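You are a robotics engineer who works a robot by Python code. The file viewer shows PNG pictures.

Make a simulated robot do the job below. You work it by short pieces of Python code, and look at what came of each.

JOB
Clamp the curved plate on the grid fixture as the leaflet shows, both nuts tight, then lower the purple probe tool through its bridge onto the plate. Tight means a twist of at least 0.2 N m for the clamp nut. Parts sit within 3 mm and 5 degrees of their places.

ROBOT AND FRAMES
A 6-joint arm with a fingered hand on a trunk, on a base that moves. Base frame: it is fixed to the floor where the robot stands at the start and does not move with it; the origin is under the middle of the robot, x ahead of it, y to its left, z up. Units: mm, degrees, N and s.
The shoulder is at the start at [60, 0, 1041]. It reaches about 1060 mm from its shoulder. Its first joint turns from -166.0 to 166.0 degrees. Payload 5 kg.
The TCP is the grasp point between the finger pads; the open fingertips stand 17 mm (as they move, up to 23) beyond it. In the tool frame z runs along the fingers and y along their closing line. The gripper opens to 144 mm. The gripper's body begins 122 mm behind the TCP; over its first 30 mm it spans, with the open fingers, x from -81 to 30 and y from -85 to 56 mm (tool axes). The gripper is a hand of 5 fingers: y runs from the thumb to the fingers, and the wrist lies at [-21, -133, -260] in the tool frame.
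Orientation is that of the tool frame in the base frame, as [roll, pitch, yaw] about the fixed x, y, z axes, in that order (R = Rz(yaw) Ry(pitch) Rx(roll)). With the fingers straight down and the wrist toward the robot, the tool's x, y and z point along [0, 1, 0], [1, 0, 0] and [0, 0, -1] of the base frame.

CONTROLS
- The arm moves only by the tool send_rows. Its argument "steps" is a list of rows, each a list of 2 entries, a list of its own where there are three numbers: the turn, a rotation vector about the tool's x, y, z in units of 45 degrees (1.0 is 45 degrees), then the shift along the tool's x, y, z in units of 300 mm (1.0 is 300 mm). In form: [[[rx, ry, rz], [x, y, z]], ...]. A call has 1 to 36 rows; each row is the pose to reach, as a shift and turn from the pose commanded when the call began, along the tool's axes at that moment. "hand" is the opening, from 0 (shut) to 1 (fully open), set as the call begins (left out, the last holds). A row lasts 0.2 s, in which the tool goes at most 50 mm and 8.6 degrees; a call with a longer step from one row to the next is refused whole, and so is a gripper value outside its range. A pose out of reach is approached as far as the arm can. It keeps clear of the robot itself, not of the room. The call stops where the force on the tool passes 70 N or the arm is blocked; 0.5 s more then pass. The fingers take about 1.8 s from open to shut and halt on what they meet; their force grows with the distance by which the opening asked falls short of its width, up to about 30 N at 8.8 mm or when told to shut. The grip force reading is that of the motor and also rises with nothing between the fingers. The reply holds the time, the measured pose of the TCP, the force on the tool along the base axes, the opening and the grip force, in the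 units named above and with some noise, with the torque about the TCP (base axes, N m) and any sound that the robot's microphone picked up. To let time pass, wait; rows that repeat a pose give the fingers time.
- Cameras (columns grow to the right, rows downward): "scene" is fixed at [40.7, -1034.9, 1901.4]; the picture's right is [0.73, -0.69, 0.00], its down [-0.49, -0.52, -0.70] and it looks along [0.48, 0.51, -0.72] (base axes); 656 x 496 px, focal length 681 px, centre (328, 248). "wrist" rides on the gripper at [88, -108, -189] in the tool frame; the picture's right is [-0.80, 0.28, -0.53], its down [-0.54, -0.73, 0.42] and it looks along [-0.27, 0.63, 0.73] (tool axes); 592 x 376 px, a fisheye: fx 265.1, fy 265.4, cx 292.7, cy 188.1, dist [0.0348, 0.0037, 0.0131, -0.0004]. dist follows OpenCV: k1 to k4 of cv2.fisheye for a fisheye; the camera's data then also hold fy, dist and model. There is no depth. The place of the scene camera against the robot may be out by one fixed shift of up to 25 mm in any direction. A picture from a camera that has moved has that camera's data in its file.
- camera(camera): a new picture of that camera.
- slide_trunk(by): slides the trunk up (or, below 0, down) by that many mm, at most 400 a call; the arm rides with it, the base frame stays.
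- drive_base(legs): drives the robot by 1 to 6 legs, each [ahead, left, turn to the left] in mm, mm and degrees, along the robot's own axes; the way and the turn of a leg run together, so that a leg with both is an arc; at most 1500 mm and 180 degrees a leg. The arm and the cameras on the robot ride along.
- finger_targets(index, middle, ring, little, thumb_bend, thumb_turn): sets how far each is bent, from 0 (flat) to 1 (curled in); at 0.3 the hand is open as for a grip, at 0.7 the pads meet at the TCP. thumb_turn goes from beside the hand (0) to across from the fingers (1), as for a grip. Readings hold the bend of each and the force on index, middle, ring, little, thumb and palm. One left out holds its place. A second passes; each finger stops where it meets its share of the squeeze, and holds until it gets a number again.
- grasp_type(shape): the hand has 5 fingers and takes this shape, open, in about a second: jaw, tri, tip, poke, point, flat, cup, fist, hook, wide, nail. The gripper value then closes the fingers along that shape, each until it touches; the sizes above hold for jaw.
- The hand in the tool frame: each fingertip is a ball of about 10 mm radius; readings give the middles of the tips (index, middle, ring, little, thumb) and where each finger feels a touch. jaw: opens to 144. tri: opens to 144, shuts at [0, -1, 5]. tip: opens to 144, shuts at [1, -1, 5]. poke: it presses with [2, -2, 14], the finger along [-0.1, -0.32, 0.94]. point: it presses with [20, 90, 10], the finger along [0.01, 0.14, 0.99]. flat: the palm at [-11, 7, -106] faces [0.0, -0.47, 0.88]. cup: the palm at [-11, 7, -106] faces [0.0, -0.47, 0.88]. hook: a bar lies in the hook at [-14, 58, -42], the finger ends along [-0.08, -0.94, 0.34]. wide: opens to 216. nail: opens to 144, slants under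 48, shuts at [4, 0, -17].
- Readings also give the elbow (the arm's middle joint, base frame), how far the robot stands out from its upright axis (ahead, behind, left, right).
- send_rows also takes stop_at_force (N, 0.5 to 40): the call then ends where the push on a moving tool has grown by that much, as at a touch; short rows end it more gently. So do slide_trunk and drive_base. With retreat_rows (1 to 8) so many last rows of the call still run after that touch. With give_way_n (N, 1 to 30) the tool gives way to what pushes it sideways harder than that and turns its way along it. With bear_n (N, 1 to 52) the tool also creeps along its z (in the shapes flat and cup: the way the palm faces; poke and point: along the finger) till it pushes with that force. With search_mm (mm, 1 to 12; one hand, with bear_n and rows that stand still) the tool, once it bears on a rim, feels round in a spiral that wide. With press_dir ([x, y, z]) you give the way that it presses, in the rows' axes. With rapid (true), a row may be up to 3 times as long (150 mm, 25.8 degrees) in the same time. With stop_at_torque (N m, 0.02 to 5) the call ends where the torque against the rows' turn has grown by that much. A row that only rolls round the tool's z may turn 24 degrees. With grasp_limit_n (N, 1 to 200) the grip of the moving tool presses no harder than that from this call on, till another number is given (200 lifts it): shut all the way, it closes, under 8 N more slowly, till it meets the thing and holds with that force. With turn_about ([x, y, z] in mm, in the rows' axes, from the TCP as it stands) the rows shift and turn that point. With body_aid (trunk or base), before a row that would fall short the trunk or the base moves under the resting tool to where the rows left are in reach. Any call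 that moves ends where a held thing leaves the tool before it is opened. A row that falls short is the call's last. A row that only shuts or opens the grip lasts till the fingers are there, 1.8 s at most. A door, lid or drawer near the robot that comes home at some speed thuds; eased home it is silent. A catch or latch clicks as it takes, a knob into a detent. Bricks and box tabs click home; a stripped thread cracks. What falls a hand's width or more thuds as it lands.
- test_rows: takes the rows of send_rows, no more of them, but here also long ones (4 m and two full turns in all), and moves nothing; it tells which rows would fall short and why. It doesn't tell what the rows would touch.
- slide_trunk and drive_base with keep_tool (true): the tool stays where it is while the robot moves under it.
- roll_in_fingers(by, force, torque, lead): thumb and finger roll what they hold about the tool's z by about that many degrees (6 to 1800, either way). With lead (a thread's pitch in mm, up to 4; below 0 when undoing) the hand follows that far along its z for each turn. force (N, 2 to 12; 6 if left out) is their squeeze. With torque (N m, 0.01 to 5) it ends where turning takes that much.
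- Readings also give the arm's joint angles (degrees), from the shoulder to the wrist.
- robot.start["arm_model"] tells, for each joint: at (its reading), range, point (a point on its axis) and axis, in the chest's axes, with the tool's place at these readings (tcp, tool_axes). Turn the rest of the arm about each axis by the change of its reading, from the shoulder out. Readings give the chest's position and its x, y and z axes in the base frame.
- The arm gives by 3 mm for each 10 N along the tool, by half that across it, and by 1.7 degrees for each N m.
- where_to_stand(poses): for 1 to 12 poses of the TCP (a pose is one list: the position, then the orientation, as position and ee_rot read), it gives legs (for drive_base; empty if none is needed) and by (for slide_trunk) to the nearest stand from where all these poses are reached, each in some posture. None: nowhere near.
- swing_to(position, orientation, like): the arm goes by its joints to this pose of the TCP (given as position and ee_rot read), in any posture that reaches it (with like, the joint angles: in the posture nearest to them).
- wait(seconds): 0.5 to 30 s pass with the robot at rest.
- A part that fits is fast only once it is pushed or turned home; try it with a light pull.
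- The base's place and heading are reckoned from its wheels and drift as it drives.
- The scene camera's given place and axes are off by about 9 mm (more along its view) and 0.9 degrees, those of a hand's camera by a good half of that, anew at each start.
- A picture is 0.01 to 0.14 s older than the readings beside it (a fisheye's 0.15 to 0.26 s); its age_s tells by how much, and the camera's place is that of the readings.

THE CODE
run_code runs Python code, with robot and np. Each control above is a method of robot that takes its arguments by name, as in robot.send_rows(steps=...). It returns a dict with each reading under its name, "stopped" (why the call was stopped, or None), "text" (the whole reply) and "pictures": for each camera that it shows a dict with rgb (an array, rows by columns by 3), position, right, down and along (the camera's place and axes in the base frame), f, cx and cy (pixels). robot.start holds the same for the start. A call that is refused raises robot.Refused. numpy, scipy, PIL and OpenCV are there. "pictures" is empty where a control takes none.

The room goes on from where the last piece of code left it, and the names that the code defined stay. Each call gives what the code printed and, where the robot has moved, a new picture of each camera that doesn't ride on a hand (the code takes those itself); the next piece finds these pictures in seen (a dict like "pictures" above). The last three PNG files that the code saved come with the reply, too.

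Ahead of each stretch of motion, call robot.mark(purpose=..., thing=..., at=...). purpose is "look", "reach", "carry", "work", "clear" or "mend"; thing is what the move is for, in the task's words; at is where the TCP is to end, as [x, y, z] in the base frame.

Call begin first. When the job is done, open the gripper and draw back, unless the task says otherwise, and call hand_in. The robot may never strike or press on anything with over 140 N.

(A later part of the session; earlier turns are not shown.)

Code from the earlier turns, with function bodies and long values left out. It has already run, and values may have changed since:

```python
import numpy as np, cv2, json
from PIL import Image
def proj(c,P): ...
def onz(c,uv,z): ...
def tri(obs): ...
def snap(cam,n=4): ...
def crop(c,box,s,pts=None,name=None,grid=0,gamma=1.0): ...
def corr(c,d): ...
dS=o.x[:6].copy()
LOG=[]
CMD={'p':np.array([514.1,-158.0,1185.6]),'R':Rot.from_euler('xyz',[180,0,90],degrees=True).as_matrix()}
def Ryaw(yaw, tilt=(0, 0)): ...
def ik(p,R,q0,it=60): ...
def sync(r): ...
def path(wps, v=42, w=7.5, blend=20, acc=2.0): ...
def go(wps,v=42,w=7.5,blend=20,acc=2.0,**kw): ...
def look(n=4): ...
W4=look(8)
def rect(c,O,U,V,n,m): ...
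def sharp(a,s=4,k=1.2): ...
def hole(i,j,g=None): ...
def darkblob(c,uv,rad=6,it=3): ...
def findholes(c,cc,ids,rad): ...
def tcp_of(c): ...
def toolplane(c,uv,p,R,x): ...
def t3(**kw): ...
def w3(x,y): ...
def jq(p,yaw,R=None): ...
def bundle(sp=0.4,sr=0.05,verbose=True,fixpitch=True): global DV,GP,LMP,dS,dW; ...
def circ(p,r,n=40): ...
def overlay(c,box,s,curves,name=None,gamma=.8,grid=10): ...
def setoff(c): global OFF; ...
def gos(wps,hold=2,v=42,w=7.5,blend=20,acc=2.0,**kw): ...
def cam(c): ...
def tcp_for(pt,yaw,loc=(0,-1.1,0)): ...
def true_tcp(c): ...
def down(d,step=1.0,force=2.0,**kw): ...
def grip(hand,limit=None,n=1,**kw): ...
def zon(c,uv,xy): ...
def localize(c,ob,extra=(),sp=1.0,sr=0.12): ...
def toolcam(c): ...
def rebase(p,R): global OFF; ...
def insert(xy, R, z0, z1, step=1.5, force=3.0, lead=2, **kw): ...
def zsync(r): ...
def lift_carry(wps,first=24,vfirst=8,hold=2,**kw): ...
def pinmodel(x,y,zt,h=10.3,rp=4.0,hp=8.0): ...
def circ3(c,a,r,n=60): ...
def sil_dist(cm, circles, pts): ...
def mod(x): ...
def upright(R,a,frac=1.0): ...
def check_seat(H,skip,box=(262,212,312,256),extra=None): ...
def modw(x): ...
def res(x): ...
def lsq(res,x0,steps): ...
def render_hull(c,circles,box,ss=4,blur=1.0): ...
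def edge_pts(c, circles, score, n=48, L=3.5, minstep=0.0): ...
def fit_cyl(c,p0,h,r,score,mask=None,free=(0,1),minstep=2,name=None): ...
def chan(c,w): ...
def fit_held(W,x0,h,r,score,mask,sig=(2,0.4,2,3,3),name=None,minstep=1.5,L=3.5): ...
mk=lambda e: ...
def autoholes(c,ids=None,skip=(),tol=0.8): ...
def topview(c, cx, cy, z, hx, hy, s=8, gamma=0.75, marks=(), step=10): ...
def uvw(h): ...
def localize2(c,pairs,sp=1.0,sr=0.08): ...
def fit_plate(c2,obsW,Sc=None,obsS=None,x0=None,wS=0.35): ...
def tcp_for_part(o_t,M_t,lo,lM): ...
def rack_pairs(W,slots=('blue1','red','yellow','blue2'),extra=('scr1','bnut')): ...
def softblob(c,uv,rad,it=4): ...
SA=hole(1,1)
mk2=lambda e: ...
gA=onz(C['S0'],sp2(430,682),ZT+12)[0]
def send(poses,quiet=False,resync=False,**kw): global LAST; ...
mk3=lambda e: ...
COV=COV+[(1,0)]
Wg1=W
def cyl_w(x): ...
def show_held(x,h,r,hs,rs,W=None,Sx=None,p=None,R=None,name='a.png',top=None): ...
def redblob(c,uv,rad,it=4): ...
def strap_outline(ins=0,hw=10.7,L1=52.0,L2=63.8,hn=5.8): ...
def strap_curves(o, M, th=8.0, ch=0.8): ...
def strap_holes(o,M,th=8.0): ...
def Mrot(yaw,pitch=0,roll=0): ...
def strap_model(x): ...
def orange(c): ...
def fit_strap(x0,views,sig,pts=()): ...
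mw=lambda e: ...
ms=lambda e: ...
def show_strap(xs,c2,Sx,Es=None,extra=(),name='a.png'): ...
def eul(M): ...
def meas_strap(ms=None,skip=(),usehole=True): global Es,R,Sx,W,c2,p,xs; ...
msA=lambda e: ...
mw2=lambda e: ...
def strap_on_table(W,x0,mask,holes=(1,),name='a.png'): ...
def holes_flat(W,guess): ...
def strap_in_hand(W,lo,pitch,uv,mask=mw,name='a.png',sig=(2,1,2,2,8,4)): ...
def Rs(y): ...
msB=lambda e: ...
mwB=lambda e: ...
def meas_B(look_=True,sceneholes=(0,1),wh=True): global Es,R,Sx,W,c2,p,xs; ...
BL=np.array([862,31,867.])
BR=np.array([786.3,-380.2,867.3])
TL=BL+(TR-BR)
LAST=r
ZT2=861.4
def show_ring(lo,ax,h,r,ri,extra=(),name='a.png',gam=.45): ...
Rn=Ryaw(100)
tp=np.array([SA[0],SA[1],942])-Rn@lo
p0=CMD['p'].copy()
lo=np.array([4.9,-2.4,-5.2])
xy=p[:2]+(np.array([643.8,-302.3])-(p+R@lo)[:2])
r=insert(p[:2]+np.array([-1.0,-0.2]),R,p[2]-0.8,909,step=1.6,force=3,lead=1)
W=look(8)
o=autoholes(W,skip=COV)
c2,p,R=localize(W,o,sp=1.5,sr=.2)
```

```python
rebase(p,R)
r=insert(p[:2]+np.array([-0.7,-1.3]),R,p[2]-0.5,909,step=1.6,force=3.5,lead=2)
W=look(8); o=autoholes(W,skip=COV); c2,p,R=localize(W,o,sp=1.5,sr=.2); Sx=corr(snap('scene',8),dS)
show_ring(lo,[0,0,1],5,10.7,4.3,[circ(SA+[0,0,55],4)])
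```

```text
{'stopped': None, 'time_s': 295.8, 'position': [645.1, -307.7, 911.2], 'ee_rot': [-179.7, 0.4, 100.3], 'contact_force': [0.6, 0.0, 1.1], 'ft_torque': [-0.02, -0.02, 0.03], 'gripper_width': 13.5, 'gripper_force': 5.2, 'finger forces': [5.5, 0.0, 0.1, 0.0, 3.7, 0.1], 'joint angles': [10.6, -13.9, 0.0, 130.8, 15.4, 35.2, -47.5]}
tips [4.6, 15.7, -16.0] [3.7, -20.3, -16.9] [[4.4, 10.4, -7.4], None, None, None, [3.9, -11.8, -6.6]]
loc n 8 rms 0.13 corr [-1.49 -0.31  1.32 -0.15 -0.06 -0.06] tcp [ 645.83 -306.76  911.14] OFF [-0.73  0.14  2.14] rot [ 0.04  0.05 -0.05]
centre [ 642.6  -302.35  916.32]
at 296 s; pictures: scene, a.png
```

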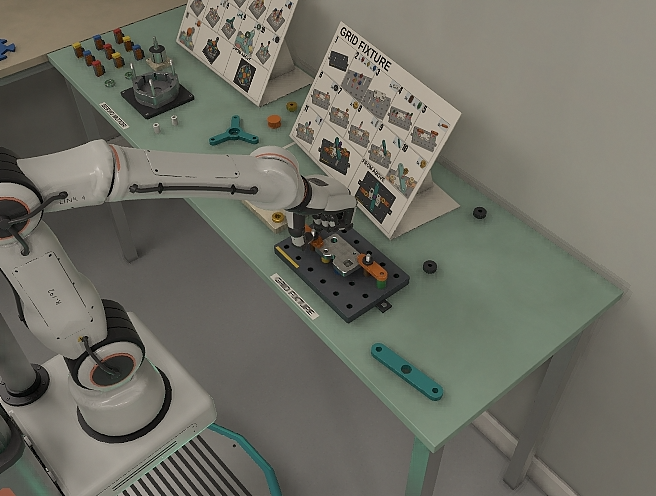

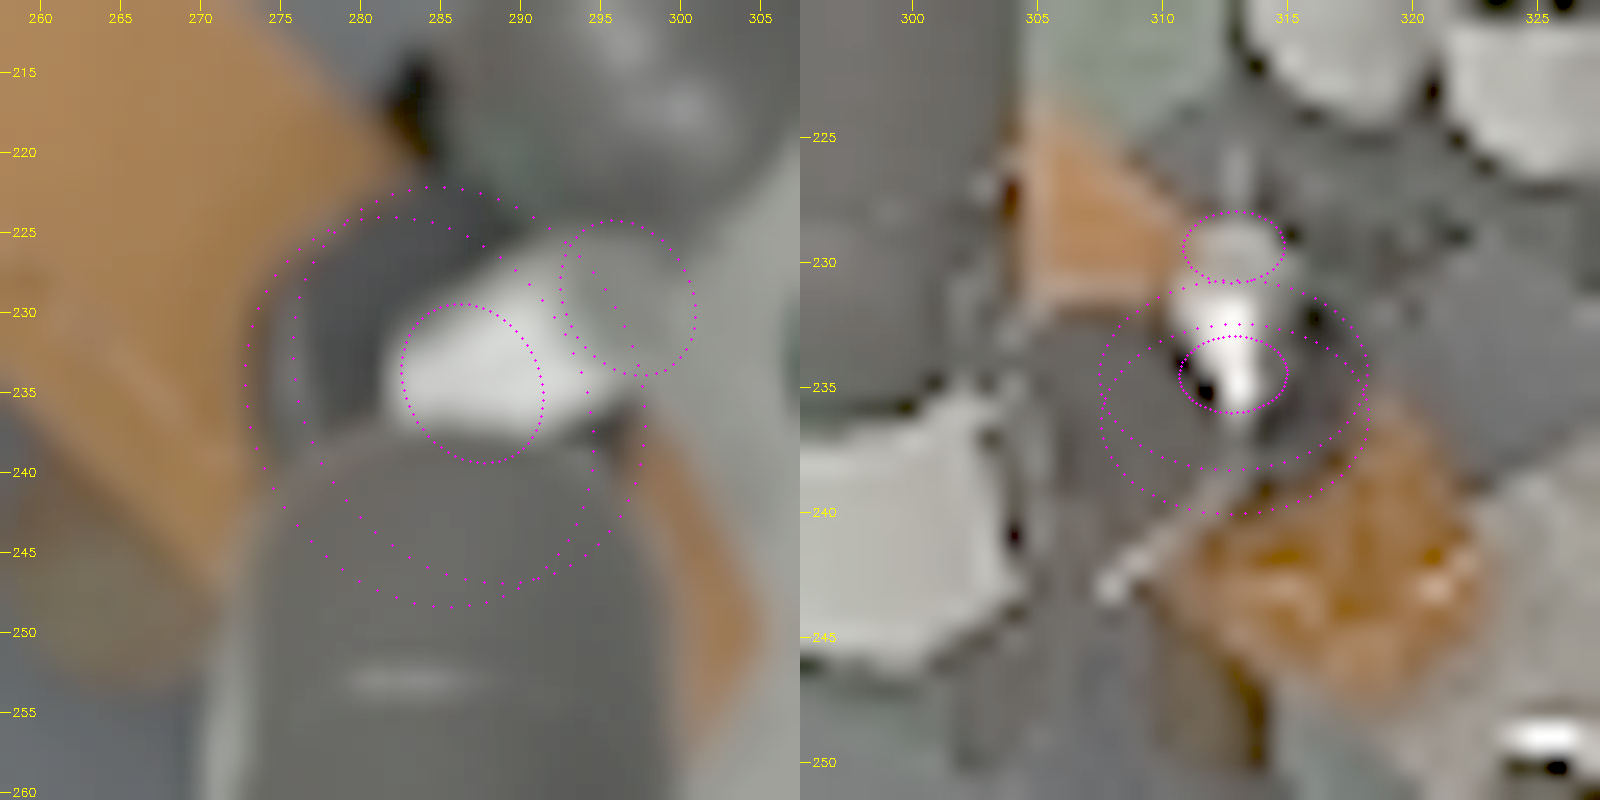

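```python
rebase(p,R)
print([l for l in LAST['text'].split('\n') if 'allow' in l])
for l in LOG[-25:]:
    print(l['position'],l['ee_rot'][2],l.get("joints allow a turn about the tool's z of"))
cg=cam(Wg1)
A=crop(Wg1,(120,200,260,310),7,gamma=.8,grid=10); Image.fromarray(A).save('a.png')
b_=onz(cg,np.array([212.5,231.]),ZT2)[0]; print(b_,zon(cg,np.array([217.5,227.]),b_))
for y in (120,135,150): print(y,jq([620,44,860],y),jq([646,-306,930],y))
```

```text
["joints allow a turn about the tool's z of: [0.0, -100.0]"]
[762.8, -684.8, 854.5] 96.8 [30.0, -60.0]
[762.9, -685.2, 871.9] 96.8 [30.0, -60.0]
[675.0, -442.5, 933.6] 86.0 [0.0, -100.0]
[675.9, -444.8, 933.9] 84.3 [0.0, -100.0]
[676.7, -443.1, 925.5] 84.3 [0.0, -100.0]
[676.6, -444.3, 911.4] 84.3 [0.0, -100.0]
[676.5, -444.2, 901.6] 85.1 [0.0, -100.0]
[676.7, -443.4, 900.0] 85.1 [0.0, -100.0]
[640.5, -694.5, 938.5] 125.0 [60.0, -40.0]
[642.6, -696.1, 856.7] 124.9 [60.0, -40.0]
[642.5, -695.1, 855.3] 124.9 [60.0, -40.0]
[642.4, -695.3, 855.4] 124.9 [60.0, -40.0]
[642.3, -695.4, 874.5] 124.9 [60.0, -40.0]
[676.7, -428.1, 935.6] 100.2 [20.0, -90.0]
[677.4, -430.2, 923.3] 100.2 [10.0, -90.0]
[678.5, -429.5, 909.9] 100.2 [10.0, -90.0]
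[678.4, -429.5, 909.5] 100.2 [10.0, -90.0]
[613.6, 133.4, 880.5] 99.8 [120.0, -20.0]
[614.3, 131.8, 857.7] 99.8 [130.0, -20.0]
[613.9, 133.3, 853.7] 99.8 [130.0, -20.0]
[613.9, 132.4, 854.2] 99.8 [130.0, -20.0]
[647.3, -307.0, 935.2] 100.3 [0.0, -100.0]
[647.5, -308.3, 927.9] 100.3 [0.0, -100.0]
[646.7, -306.4, 924.8] 100.3 [0.0, -100.0]
[645.1, -307.7, 911.2] 100.3 [0.0, -100.0]
[695.   29.6 861.4] [694.99  29.1  876.93]
120 (array([-37.35,   2.24, 122.57, -19.22,  21.91,  13.34]), np.float64(0.0)) (array([ 15.78,  -9.82, 124.44,  24.37,  51.78, -82.19]), np.float64(0.0))
135 (array([-32.59,   3.3 , 121.34,  15.86,  23.58, -36.48]), np.float64(0.0)) (array([  18.13,   -4.71,  119.4 ,   23.92,   63.85, -101.89]), np.float64(0.0))
150 (array([-28.55,   5.99, 118.15,  31.43,  33.84, -70.98]), np.float64(0.0)) (array([  18.97,    0.76,  113.56,   19.66,   75.83, -118.18]), np.float64(0.0))
at 296 s; pictures: a.png
```

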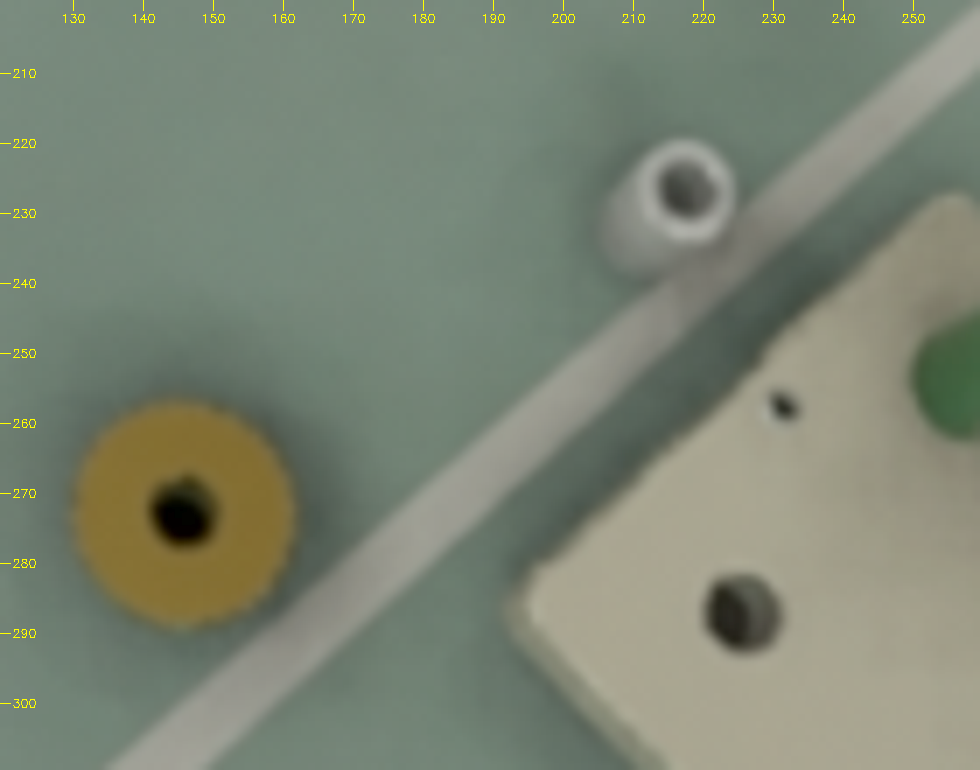

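```python
robot.mark(purpose='clear',thing='second washer',at=[646,-307,955])
grip(0.22)
tg=tcp_for([gA[0],gA[1],888],100,(3.6,-2.5,0))
robot.mark(purpose='reach',thing='first clamp nut',at=[tg[0],tg[1],855])
p0=CMD['p'].copy(); Rn=Ryaw(100)
gos([(p0+[0,0,45],Rn),([632,-150,958],Rn),([tg[0],tg[1]-25,935],Rn),(tg,Rn)],blend=25,hand=0.28)
W=look(8); cc=cam(W); p,R=true_tcp(cc); print(p)
Image.fromarray(W['rgb']).save('b.png')
gold=lambda W:chan(W,(1,0.3,-1.3))
x=fit_cyl(cc,[gA[0],gA[1],860.5],13,14,gold(W),mask=lambda e:e[1]<247 or (e[0]<266),free=(0,1,2,3),name='a.png')
print(R.T@(np.array([x[0],x[1],860.5])-p))
```

```text
{'stopped': None, 'time_s': 297.5, 'position': [645.6, -307.1, 909.9], 'ee_rot': [-179.7, 0.4, 100.3], 'contact_force': [-0.5, -0.4, 0.5], 'ft_torque': [0.03, 0.03, 0.0], 'gripper_width': 32.9, 'gripper_force': 0.1, 'finger forces': [0.0, 0.1, 0.1, 0.0, 0.0, 0.1], 'joint angles': [10.5, -13.7, 0.0, 130.9, 15.4, 35.1, -47.4]}
tips [3.8, 26.2, -15.4] [3.0, -26.9, -17.9]
{'stopped': None, 'time_s': 301.5, 'position': [622.3, 41.9, 889.0], 'ee_rot': [-179.9, -0.3, 99.8], 'contact_force': [-0.6, -1.9, 0.6], 'ft_torque': [-0.02, 0.03, 0.0], 'gripper_width': 37.0, 'gripper_force': 0.1, 'finger forces': [0.1, 0.0, 0.0, 0.0, 0.0, 0.0], 'joint angles': [-42.9, 1.1, 0.0, 119.4, -46.7, 38.0, 50.3]}
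[622.68  42.03 888.17]
cyl [620.15  42.66   9.55  13.99] n 33 rms px 0.16
[ 0.94 -2.37 27.68]
at 302 s; pictures: scene, b.png, a.png
```

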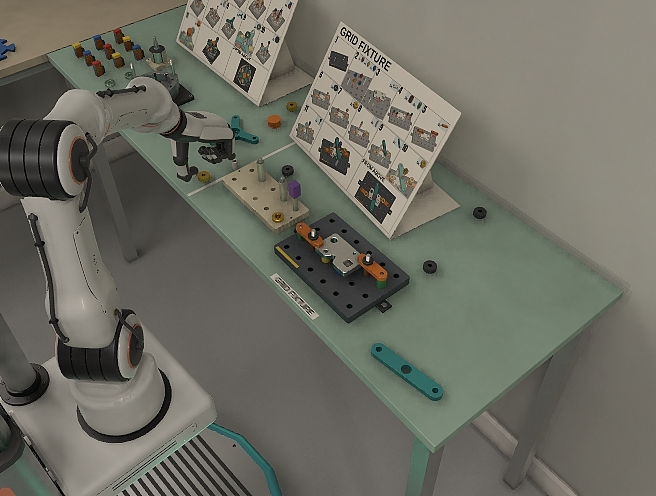

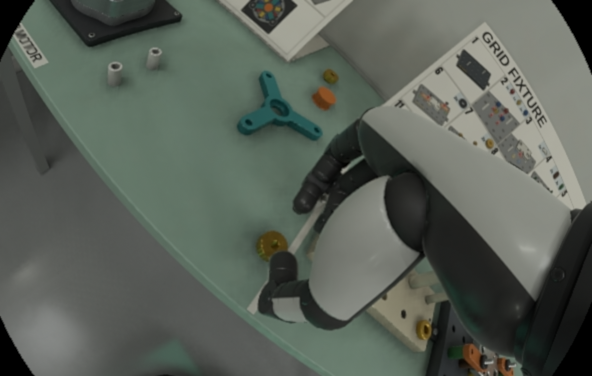

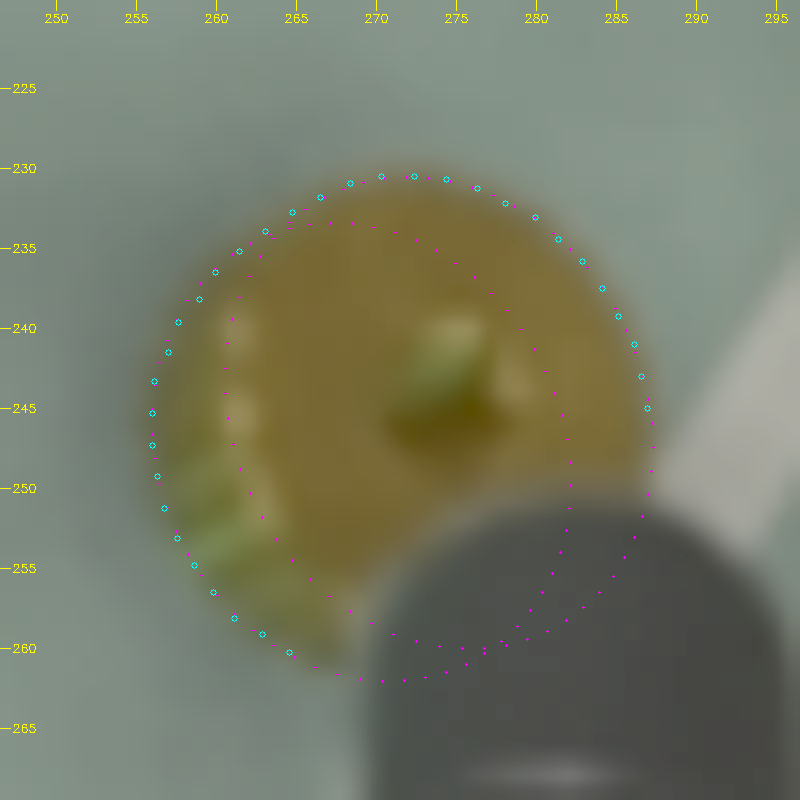

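```python
rebase(p,R)
nc=p+R@np.array([1.4,-3.0,27]); tg=tcp_for([nc[0],nc[1],856.6],100,(3.6,-2.5,0))
gos([(tg+[0,0,18],Rn),(tg,Rn)],v=9,blend=5,hold=0,stop_at_force=3)
r=send([(CMD['p'].copy(),CMD['R'])]*4,bear_n=3); print(r.get('touch'))
W=look(6); cc=cam(W); p,R=true_tcp(cc)
x=fit_cyl(cc,[nc[0],nc[1],p[2]+7.5],9.6,14,gold(W),mask=lambda e:e[1]<245,free=(0,1,2,3),name='a.png')
print(p,R.T@(np.array([x[0],x[1],p[2]+7.5])-p))
```

```text
{'stopped': None, 'time_s': 303.4, 'position': [620.6, 38.7, 857.4], 'ee_rot': [180.0, 0.2, 100.3], 'contact_force': [-0.1, 0.0, 0.2], 'ft_torque': [-0.01, 0.02, 0.0], 'gripper_width': 37.0, 'gripper_force': 0.1, 'finger forces': [0.1, 0.1, 0.0, 0.0, 0.1, 0.1], 'joint angles': [-42.9, 3.3, 0.0, 121.7, -50.7, 33.9, 56.5]}
{'stopped': None, 'time_s': 304.4, 'position': [621.5, 39.8, 854.5], 'ee_rot': [179.8, 0.2, 100.1], 'contact_force': [0.9, -0.4, 2.9], 'ft_torque': [0.05, -0.04, -0.04], 'gripper_width': 37.3, 'gripper_force': 0.1, 'finger forces': [2.6, 0.0, 0.0, 0.1, 0.3, 0.0], 'joint angles': [-43.0, 3.6, 0.0, 122.0, -51.5, 33.4, 57.8]}
[[7.8, 25.2, -5.8], None, None, None, [-3.2, -23.3, -6.3]]
cyl [619.63  46.01  10.45  13.75] n 35 rms px 0.14
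[622.4   41.86 853.37] [ 4.55 -1.96 -7.52]
at 304 s; pictures: scene, a.png
```

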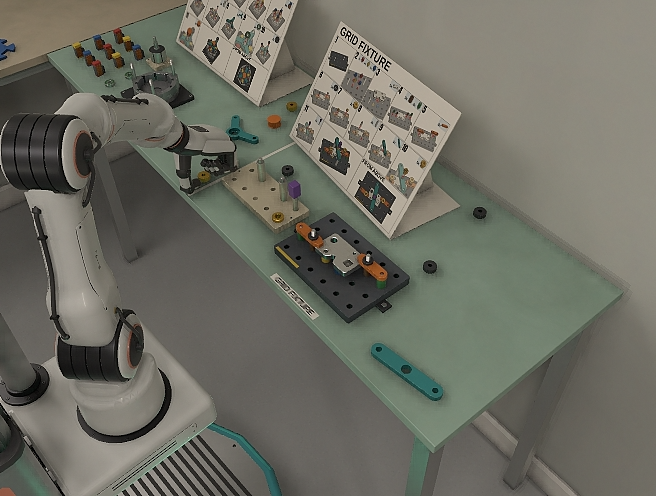

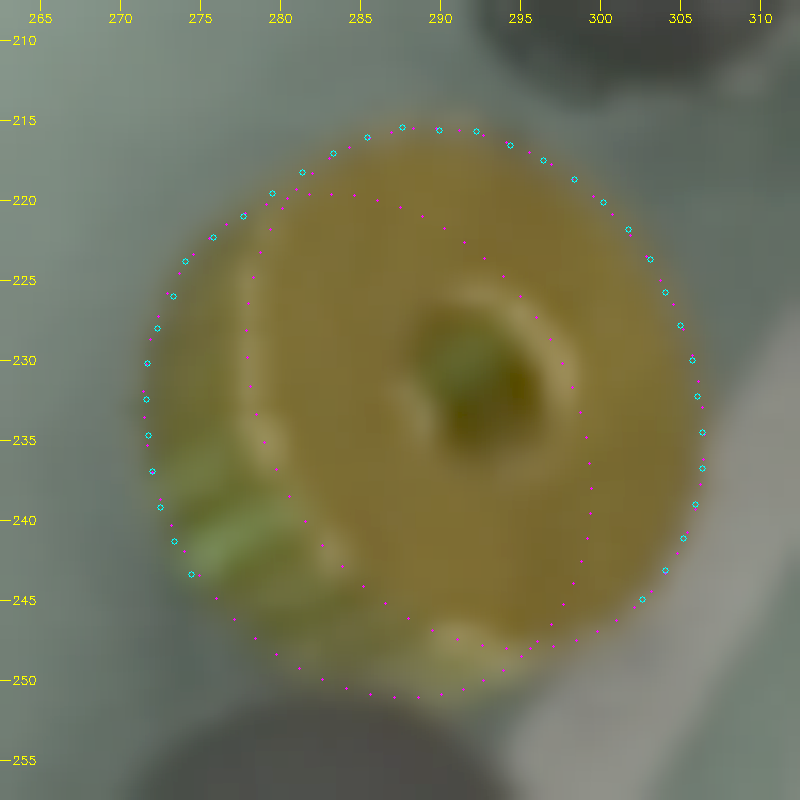

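```python
p[2]=855.0; rebase(p,R)
r=send([(CMD['p'].copy(),CMD['R'])]*2,hand=0,grasp_limit_n=7,bear_n=3); print(r['fingertips'][0],r['fingertips'][4],r.get('touch'))
assert r['finger forces'][4]>2
lo=np.array([4.3,-2.2,-6.0]); Rn=Ryaw(122)
tp=np.array([SA[0],SA[1],942])-Rn@lo
robot.mark(purpose='carry',thing='first clamp nut',at=[tp[0],tp[1],928])
p0=CMD['p'].copy()
lift_carry([([p0[0]+2,p0[1]-35,940],Ryaw(101)),([628,-120,960],Ryaw(110)),([tp[0]-4,tp[1]+45,956],Ryaw(120)),(tp,Rn)],first=16)
W=look(8); o=autoholes(W,skip=COV); c2,p,R=localize(W,o,sp=1.5,sr=.2); Sx=corr(snap('scene',8),dS)
show_ring(lo+[0,0,-1.1],[0,0,1],10.2,13.8,4.3,[circ(SA+[0,0,55],4)],gam=.6); print(SA,LAST["joints allow a turn about the tool's z of"])
```

```text
{'stopped': None, 'time_s': 305.3, 'position': [621.9, 40.0, 854.9], 'ee_rot': [179.8, 0.1, 100.1], 'contact_force': [1.0, -0.6, 4.3], 'ft_torque': [0.05, -0.05, 0.0], 'gripper_width': 25.0, 'gripper_force': 4.4, 'finger forces': [5.3, 0.1, 0.0, 0.0, 1.7, 0.1], 'joint angles': [-42.9, 3.6, 0.0, 121.9, -51.5, 33.4, 57.8]}
[4.0, 21.0, -16.2] [2.8, -24.3, -16.4] [[6.6, 15.0, -9.2], None, None, None, [4.0, -14.4, -17.2]]
Traceback (most recent call last):
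  File "code153", line 3, in <module>
    assert r['finger forces'][4]>2
           ^^^^^^^^^^^^^^^^^^^^^^^
AssertionError
at 305 s; pictures: scene
```

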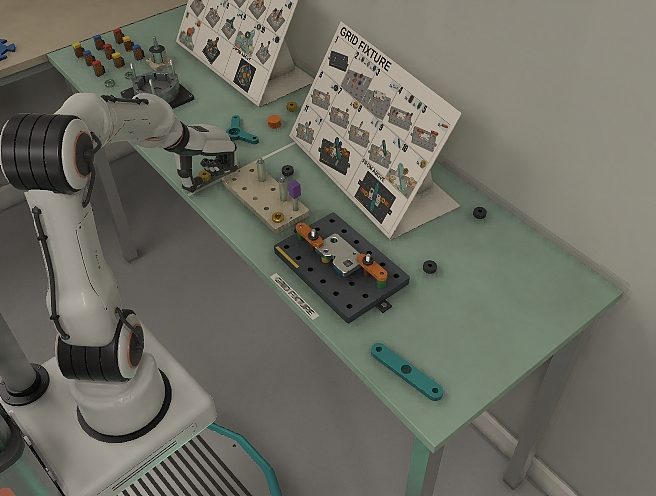

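```python
r=robot.wait(seconds=0.5); print(r['finger forces'],r['fingertips'][0],r['fingertips'][4],r.get('touch'))
assert r['finger forces'][4]>3
lo=np.array([4.3,-2.2,-6.0]); Rn=Ryaw(122)
tp=np.array([SA[0],SA[1],942])-Rn@lo
robot.mark(purpose='carry',thing='first clamp nut',at=[tp[0],tp[1],928])
p0=CMD['p'].copy()
lift_carry([([p0[0]+2,p0[1]-35,940],Ryaw(101)),([628,-120,960],Ryaw(110)),([tp[0]-4,tp[1]+45,956],Ryaw(120)),(tp,Rn)],first=16)
W=look(8); o=autoholes(W,skip=COV); c2,p,R=localize(W,o,sp=1.5,sr=.2); Sx=corr(snap('scene',8),dS)
show_ring(lo+[0,0,-1.1],[0,0,1],10.2,13.8,4.3,[circ(SA+[0,0,55],4)],gam=.6); print(SA,LAST["joints allow a turn about the tool's z of"])
```

```text
[7.0, 0.1, 0.0, 0.0, 5.0, 0.1] [4.0, 20.9, -17.0] [3.8, -22.9, -18.0] [[5.4, 13.0, -14.5], None, None, None, [3.5, -14.1, -18.2]]
{'stopped': None, 'time_s': 310.1, 'position': [646.9, -307.6, 932.7], 'ee_rot': [-179.9, -0.1, 121.7], 'contact_force': [-0.8, 0.4, -0.8], 'ft_torque': [0.01, 0.02, -0.02], 'gripper_width': 22.2, 'gripper_force': 2.5, 'finger forces': [3.2, 0.1, 0.1, 0.0, 3.3, 0.0], 'joint angles': [16.6, -9.2, 0.0, 123.5, 24.3, 53.9, -85.0]}
tips [3.7, 19.6, -15.5] [2.7, -24.6, -17.7] [[5.0, 12.7, -16.1], None, None, None, [3.8, -15.2, -17.2]]
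loc n 8 rms 0.12 corr [ 0.03 -0.91 -0.15 -0.1  -0.02 -0.04] tcp [ 647.37 -306.87  932.53] OFF [ 0.11 -2.06 -3.47] rot [0.07 0.09 0.28]
centre [ 643.25 -304.37  939.64]
[ 643.12 -302.33  880.4 ] [20.0, -80.0]
at 310 s; pictures: scene, a.png
```

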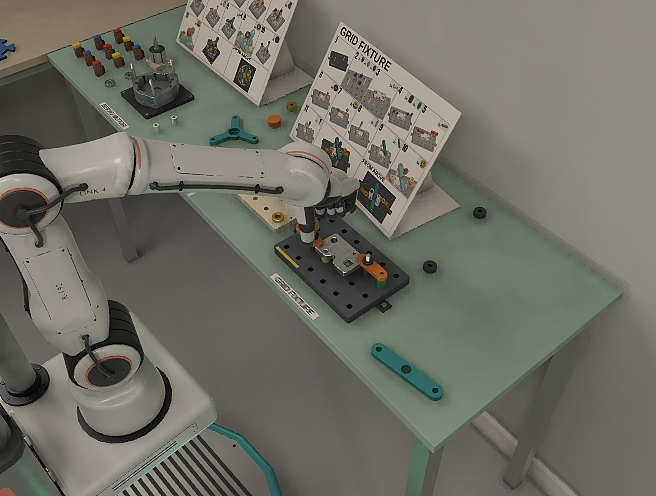

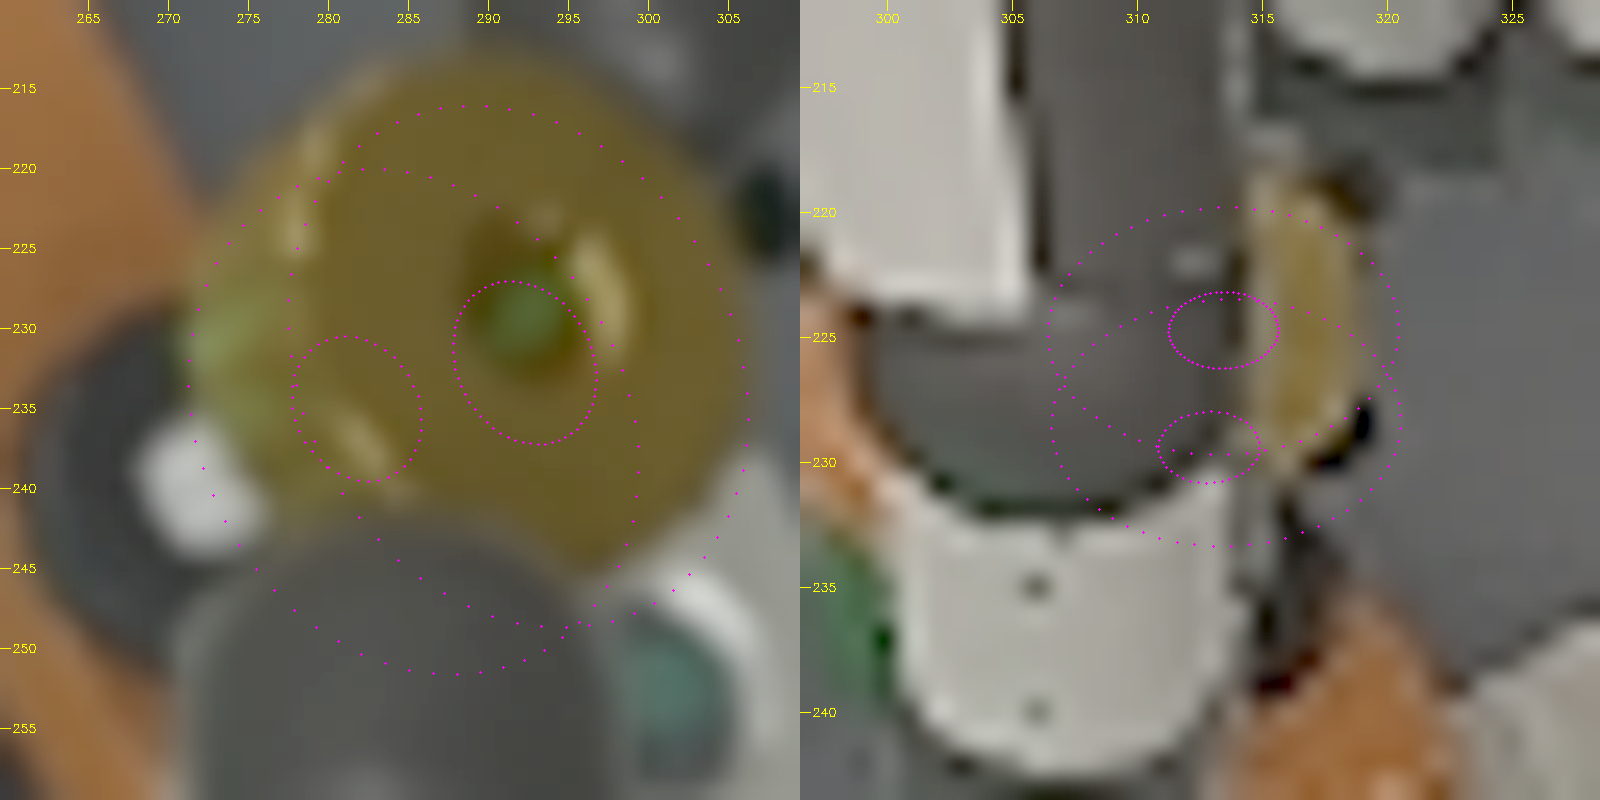

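```python
sc=chan(W,(0.2,1,-1.2))
mkn=lambda e:e[1]<246 and not(272<e[0]<297 and e[1]>238) and not (e[0]<284 and e[1]<227 and e[0]<272)
def fit_nut(W,x0,name='a.png'):
    sc=chan(W,(0.2,1,-1.2))
    x,a,im=fit_held(W,x0,10.3,13.8,sc,mkn,sig=(2,1.0,0.8,3,4),minstep=3,L=4)
    tc=toolcam(W); top=x[:3]; u=proj(tc,x[:3]+5*a)[0]; b=(int(u[0])-25,int(u[1])-22)
    for q in proj(tc,circ3(top,a,4.3)): cv2.circle(im,(int((q[0]-b[0]+.5)*18),int((q[1]-b[1]+.5)*18)),1,(255,0,255),-1)
    Image.fromarray(im).save(name)
    bot=x[:3]+11.4*a; print('bottom tool',bot,'axis',a); return bot,a
bot,a=fit_nut(W,[6.3,-1.3,-17.4,0,0]); print(p+R@bot)
```

```text
held [  5.92   0.44 -17.73  -0.29  -5.07] n 47 rms 0.21
bottom tool [ 4.92  0.5  -6.37] axis [-0.09  0.01  1.  ]
[ 645.22 -302.43  938.91]
at 310 s; pictures: a.png
```

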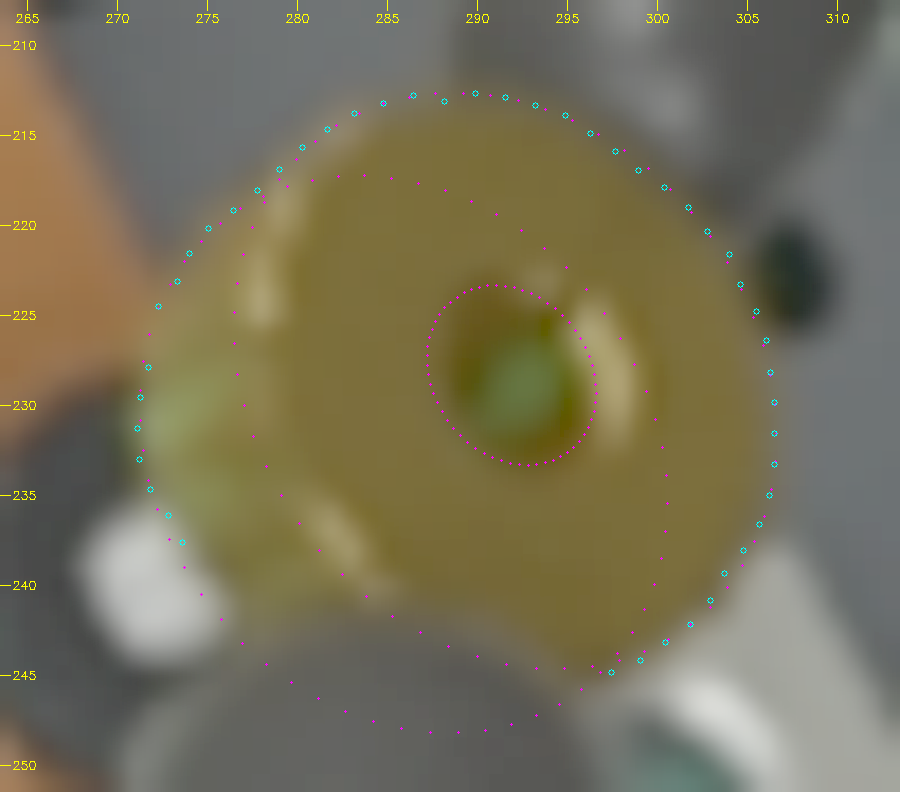

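```python
rebase(p,R); lo=np.array([5.2,-0.1,-6.3])
xy=p[:2]+(np.array([643.1,-302.3])-(p+R@lo)[:2])
r=insert(xy,R,p[2]-1.2,p[2]-14,step=1.0,force=2.2,lead=2)
W=look(8); o=autoholes(W,skip=COV); c2,p,R=localize(W,o,sp=1.5,sr=.2)
bot,a=fit_nut(W,[6,0,-17.6,0,-3]); print(p+R@bot)
```

```text
{'stopped': "stopped in row 8: the force on the tool changed by as much as was asked; the commanded pose now lies on the row's line, as far along as the tool got", 'time_s': 312.2, 'position': [643.0, -306.9, 928.8], 'ee_rot': [-180.0, -0.1, 121.7], 'contact_force': [0.0, -0.7, -1.0], 'ft_torque': [-0.02, -0.02, 0.0], 'gripper_width': 22.2, 'gripper_force': 3.5, 'finger forces': [3.3, 0.0, 0.1, 0.0, 3.4, 0.0], 'joint angles': [16.7, -9.5, 0.0, 124.3, 24.9, 53.4, -85.4]}
tips [3.7, 20.5, -15.8] [2.7, -24.6, -17.7] [[4.6, 13.1, -15.8], None, None, None, [4.3, -14.9, -16.5]]
loc n 7 rms 0.17 corr [-0.24 -1.33 -0.21 -0.05 -0.01 -0.17] tcp [ 644.03 -305.28  927.94] OFF [-1.87  1.39 -0.86] rot [-0.11 -0.09  0.01]
held [  6.19   0.8  -17.58  -0.66  -9.08] n 45 rms 0.28
bottom tool [ 4.4   0.94 -6.32] axis [-0.16  0.01  0.99]
[ 642.52 -301.05  934.26]
at 312 s; pictures: scene, a.png
```

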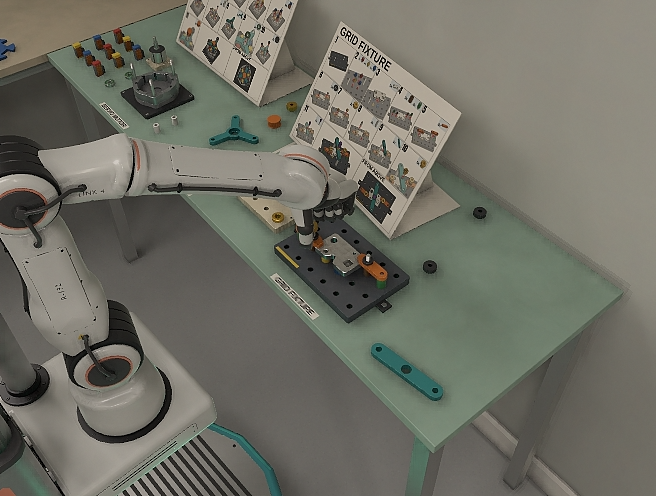

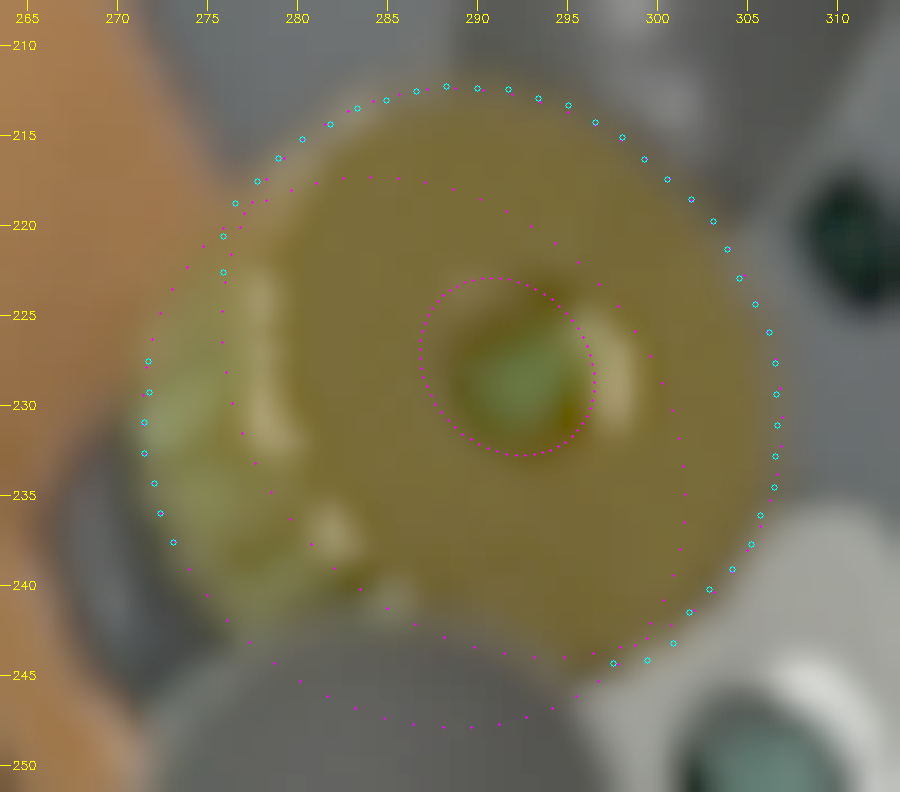

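```python
rebase(p,R); lo=np.array([5.1,0.1,-6.3])
d=np.array([643.1,-302.3])-(p+R@lo)[:2]; print(d)
r=insert(p[:2]+0.85*d,R,p[2]+0.2,p[2]-12,step=0.9,force=2.5,lead=2)
W=look(8); o=autoholes(W,skip=COV); c2,p,R=localize(W,o,sp=1.5,sr=.2)
mkn=lambda e:e[1]<246 and not(272<e[0]<297 and e[1]>238) and not (e[0]<279 and e[1]<227)
bot,a=fit_nut(W,[6,0,-17.6,0,-3]); print(p+R@bot,p+R@lo)
```

```text
[ 1.67 -1.41]
{'stopped': "stopped in row 6: the force on the tool changed by as much as was asked; the commanded pose now lies on the row's line, as far along as the tool got", 'time_s': 313.9, 'position': [644.1, -307.7, 928.2], 'ee_rot': [-179.9, -0.1, 121.7], 'contact_force': [-1.3, 0.0, -0.6], 'ft_torque': [0.01, 0.01, 0.02], 'gripper_width': 21.7, 'gripper_force': 4.5, 'finger forces': [3.7, 0.0, 0.1, 0.1, 3.9, 0.0], 'joint angles': [16.7, -9.1, 0.0, 124.1, 24.9, 53.3, -85.5]}
tips [3.7, 20.5, -15.8] [3.6, -23.8, -18.2] [[6.5, 13.2, -15.7], None, None, None, [3.6, -13.8, -17.9]]
loc n 8 rms 0.22 corr [-1.91 -0.67  1.06 -0.11  0.23  0.07] tcp [ 645.93 -306.27  927.36] OFF [ 0.48  0.21 -0.84] rot [-0.04 -0.05  0.11]
held [  6.74   0.53 -18.71  -2.32  -7.41] n 40 rms 0.26
bottom tool [ 5.27  0.99 -7.41] axis [-0.13  0.04  0.99]
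[ 644.01 -301.26  934.77] [ 643.34 -301.87  933.66]
at 314 s; pictures: scene, a.png
```

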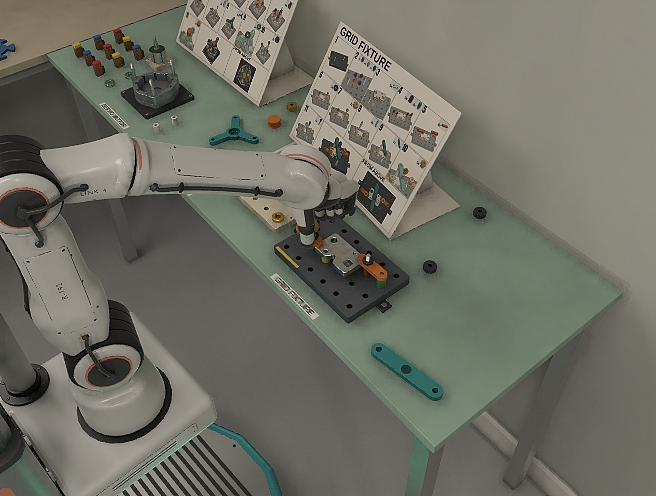

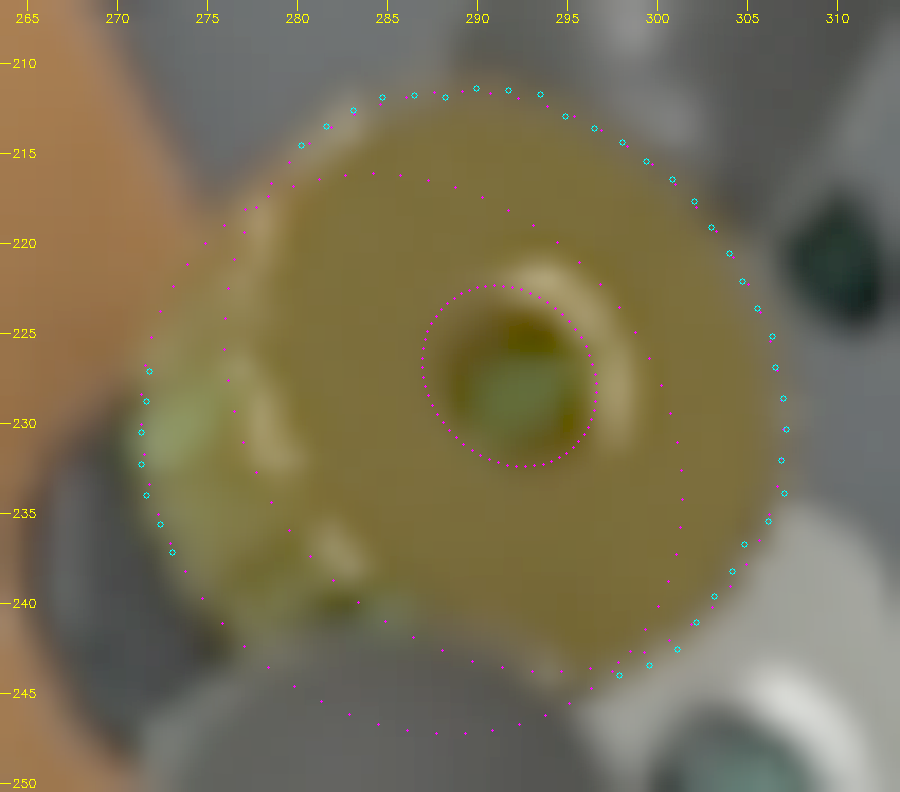

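```python
rebase(p,R)
r=send([(p+[-0.3,-0.3,-0.4],R)],quiet=True)
grip(0.215)
W=look(8); o=autoholes(W,skip=COV); c2,p,R=localize(W,o,sp=1.5,sr=.2); Sx=corr(snap('scene',8),dS)
mkn=lambda e:e[1]<249 and not(272<e[0]<297 and e[1]>243) and not (e[0]<279 and e[1]<227)
bot,a=fit_nut(W,[6,0,-18.2,0,0],'b.png'); print(p+R@bot)
show_ring(R.T@(np.array([SA[0],SA[1],935.4])-p),R.T@[0,0,-1],10.3,13.8,4.3,[],gam=.6)
```

```text
{'stopped': None, 'time_s': 316.0, 'position': [642.5, -307.4, 928.1], 'ee_rot': [-180.0, -0.1, 121.7], 'contact_force': [-0.2, -0.8, 0.0], 'ft_torque': [-0.04, 0.02, -0.03], 'gripper_width': 30.6, 'gripper_force': 0.0, 'finger forces': [0.1, 0.0, 0.1, 0.0, 0.0, 0.1], 'joint angles': [16.7, -9.2, 0.0, 124.3, 25.0, 53.3, -85.6]}
tips [2.6, 26.2, -15.7] [2.4, -27.2, -16.9]
loc n 6 rms 0.05 corr [-0.14  0.13  0.54  0.04 -0.18  0.01] tcp [ 644.97 -305.85  926.92] OFF [-0.66  0.72 -0.04] rot [ 0.13  0.29 -0.21]
Traceback (most recent call last):
  File "code158", line 6, in <module>
    bot,a=fit_nut(W,[6,0,-18.2,0,0],'b.png'); print(p+R@bot)
          ~~~~~~~^^^^^^^^^^^^^^^^^^^^^^^^^^^
  File "code155", line 5, in fit_nut
    x,a,im=fit_held(W,x0,10.3,13.8,sc,mkn,sig=(2,1.0,0.8,3,4),minstep=3,L=4)
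           ~~~~~~~~^^^^^^^^^^^^^^^^^^^^^^^^^^^^^^^^^^^^^^^^^^^^^^^^^^^^^^^^^
  File "code47", line 7, in fit_held
    E,s=edge_pts(tc,cs(x),score,n=64,minstep=minstep,L=L); E=E[np.array([mask(e) for e in E])]
                                                             ~^^^^^^^^^^^^^^^^^^^^^^^^^^^^^^^^
IndexError: arrays used as indices must be of integer (or boolean) type
at 316 s; pictures: scene
```

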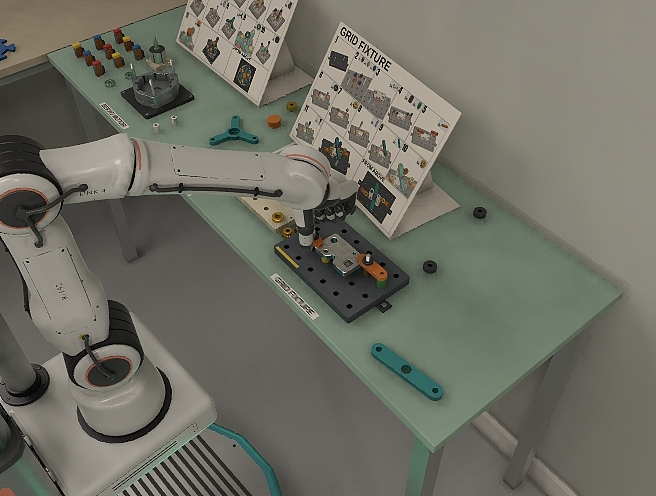

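```python
Image.fromarray(W['rgb']).resize((1184,752),Image.BICUBIC).save('b.png')
crop(Sx,(265,205,345,265),14,name='a.png',gamma=.7,grid=10); print(LAST['text'])
```

```text
time_s: 316.0
position: [642.5, -307.4, 928.1]
ee_rot: [-180.0, -0.1, 121.7]
contact_force: [-0.2, -0.8, 0.0]
mean force: [0.09, 0.11, 0.14]
ft_torque: [-0.04, 0.02, -0.03]
gripper_width: 30.6
gripper_force: 0.0
shape: nail
bend: [0.71, 0.93, 0.95, 0.97, 0.48, 1.0]
finger forces: [0.1, 0.0, 0.1, 0.0, 0.0, 0.1]
fingertips: [[2.6, 26.2, -15.7], [-13.5, -5.2, -67.8], [-34.7, -9.7, -79.4], [-52.2, -9.2, -89.7], [2.4, -27.2, -16.9]]
joint angles: [16.7, -9.2, 0.0, 124.3, 25.0, 53.3, -85.6]
elbow: [170.0, -284.2, 1328.0]
joints allow a turn about the tool's z of: [20.0, -80.0]
trunk travel left (down, up): [-380.0, 210.0]
robot x, y, heading: [123.9, -286.0, -0.2]
stands out: [592.0, 319.0, 319.0, 319.0]
chest position: [126.6, -288.9, 970.7]
chest axes: [[1.0, 0.0006, -0.0005], [-0.0006, 1.0, -0.0003], [0.0005, 0.0003, 1.0]]
at 316 s; pictures: b.png, a.png
```

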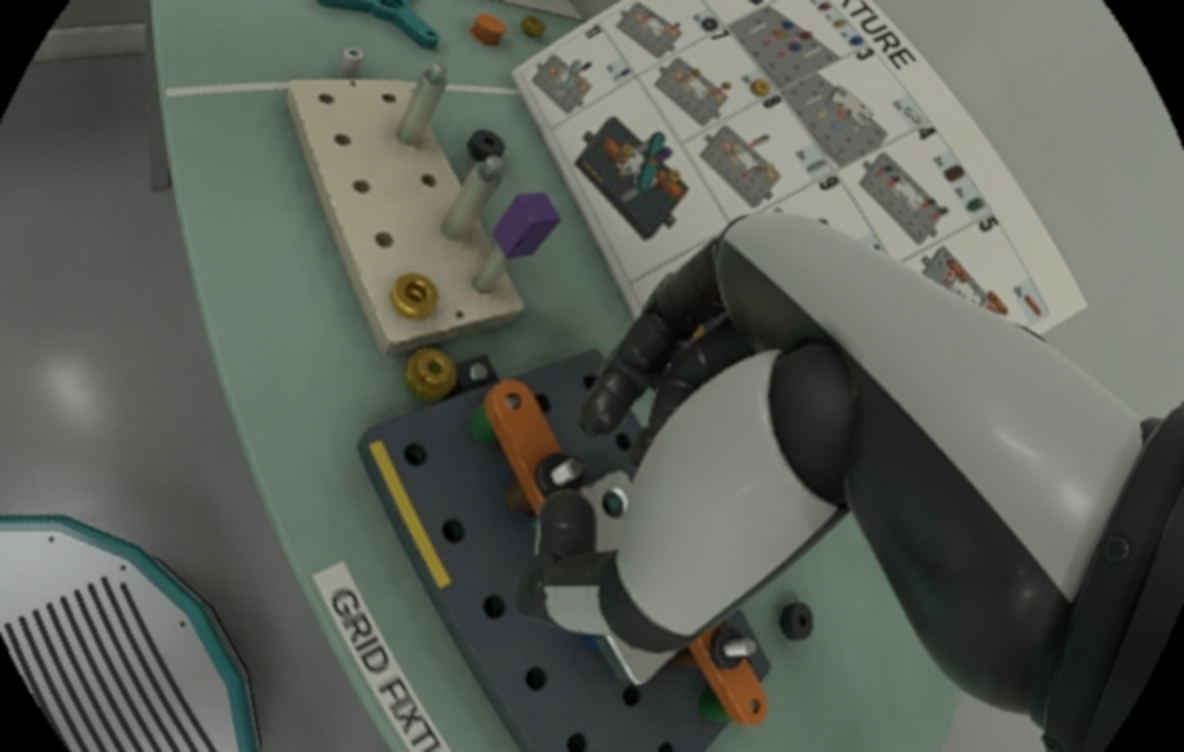

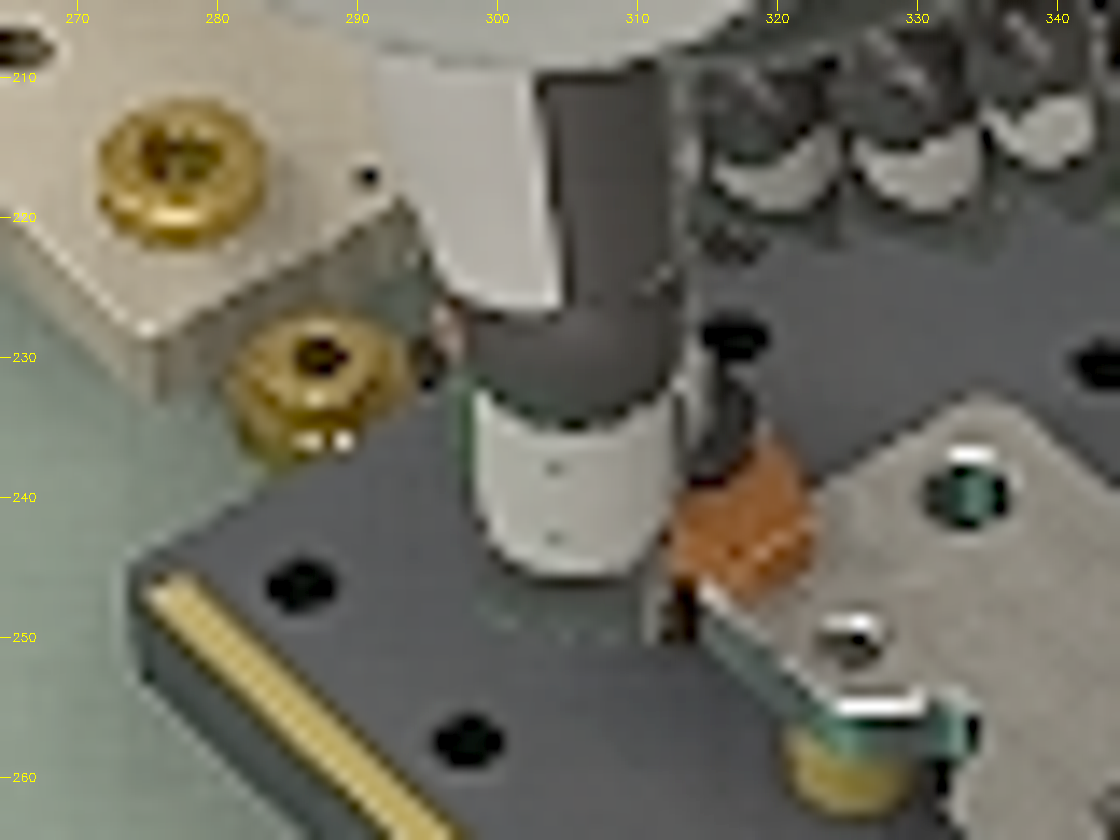

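```python
W=look(16); o=autoholes(W,skip=COV); c2,p,R=localize(W,o,sp=1.5,sr=.2); Sx=corr(snap('scene',16),dS); Wn,Sn=c2,Sx
P,e=tri([(c2,np.array([217.5,184.0])),(Sx,np.array([287.2,230.0]))]); print(P,e)
A=crop(W,(192,160,256,212),14,gamma=.7,grid=5)
B=crop(W4,(145,15,185,47),22,gamma=.8)
c4=cam(W4); B=rect(c4,TL+0.3*(BR-BL)+0.385*(BL-TL),0.11*(BR-BL),0.075*(BL-TL),896,448)
B2=rect(c2,TL+0.3*(BR-BL)+0.385*(BL-TL),0.11*(BR-BL),0.075*(BL-TL),896,448)
Image.fromarray(A).save('a.png'); Image.fromarray(np.vstack([B,B2])).save('b.png')
Image.fromarray(topview(c2,640,-225,875,60,60,s=7)).save('c.png')
```

```text
loc n 6 rms 0.04 corr [-0.15  0.12  0.55  0.04 -0.18  0.01] tcp [ 644.97 -305.84  926.91] OFF [-0.66  0.72 -0.05] rot [ 0.13  0.28 -0.21]
[ 639.51 -223.91  878.81] [0.13039810074908015, 0.13039810074927638]
at 316 s; pictures: a.png, b.png, c.png
```

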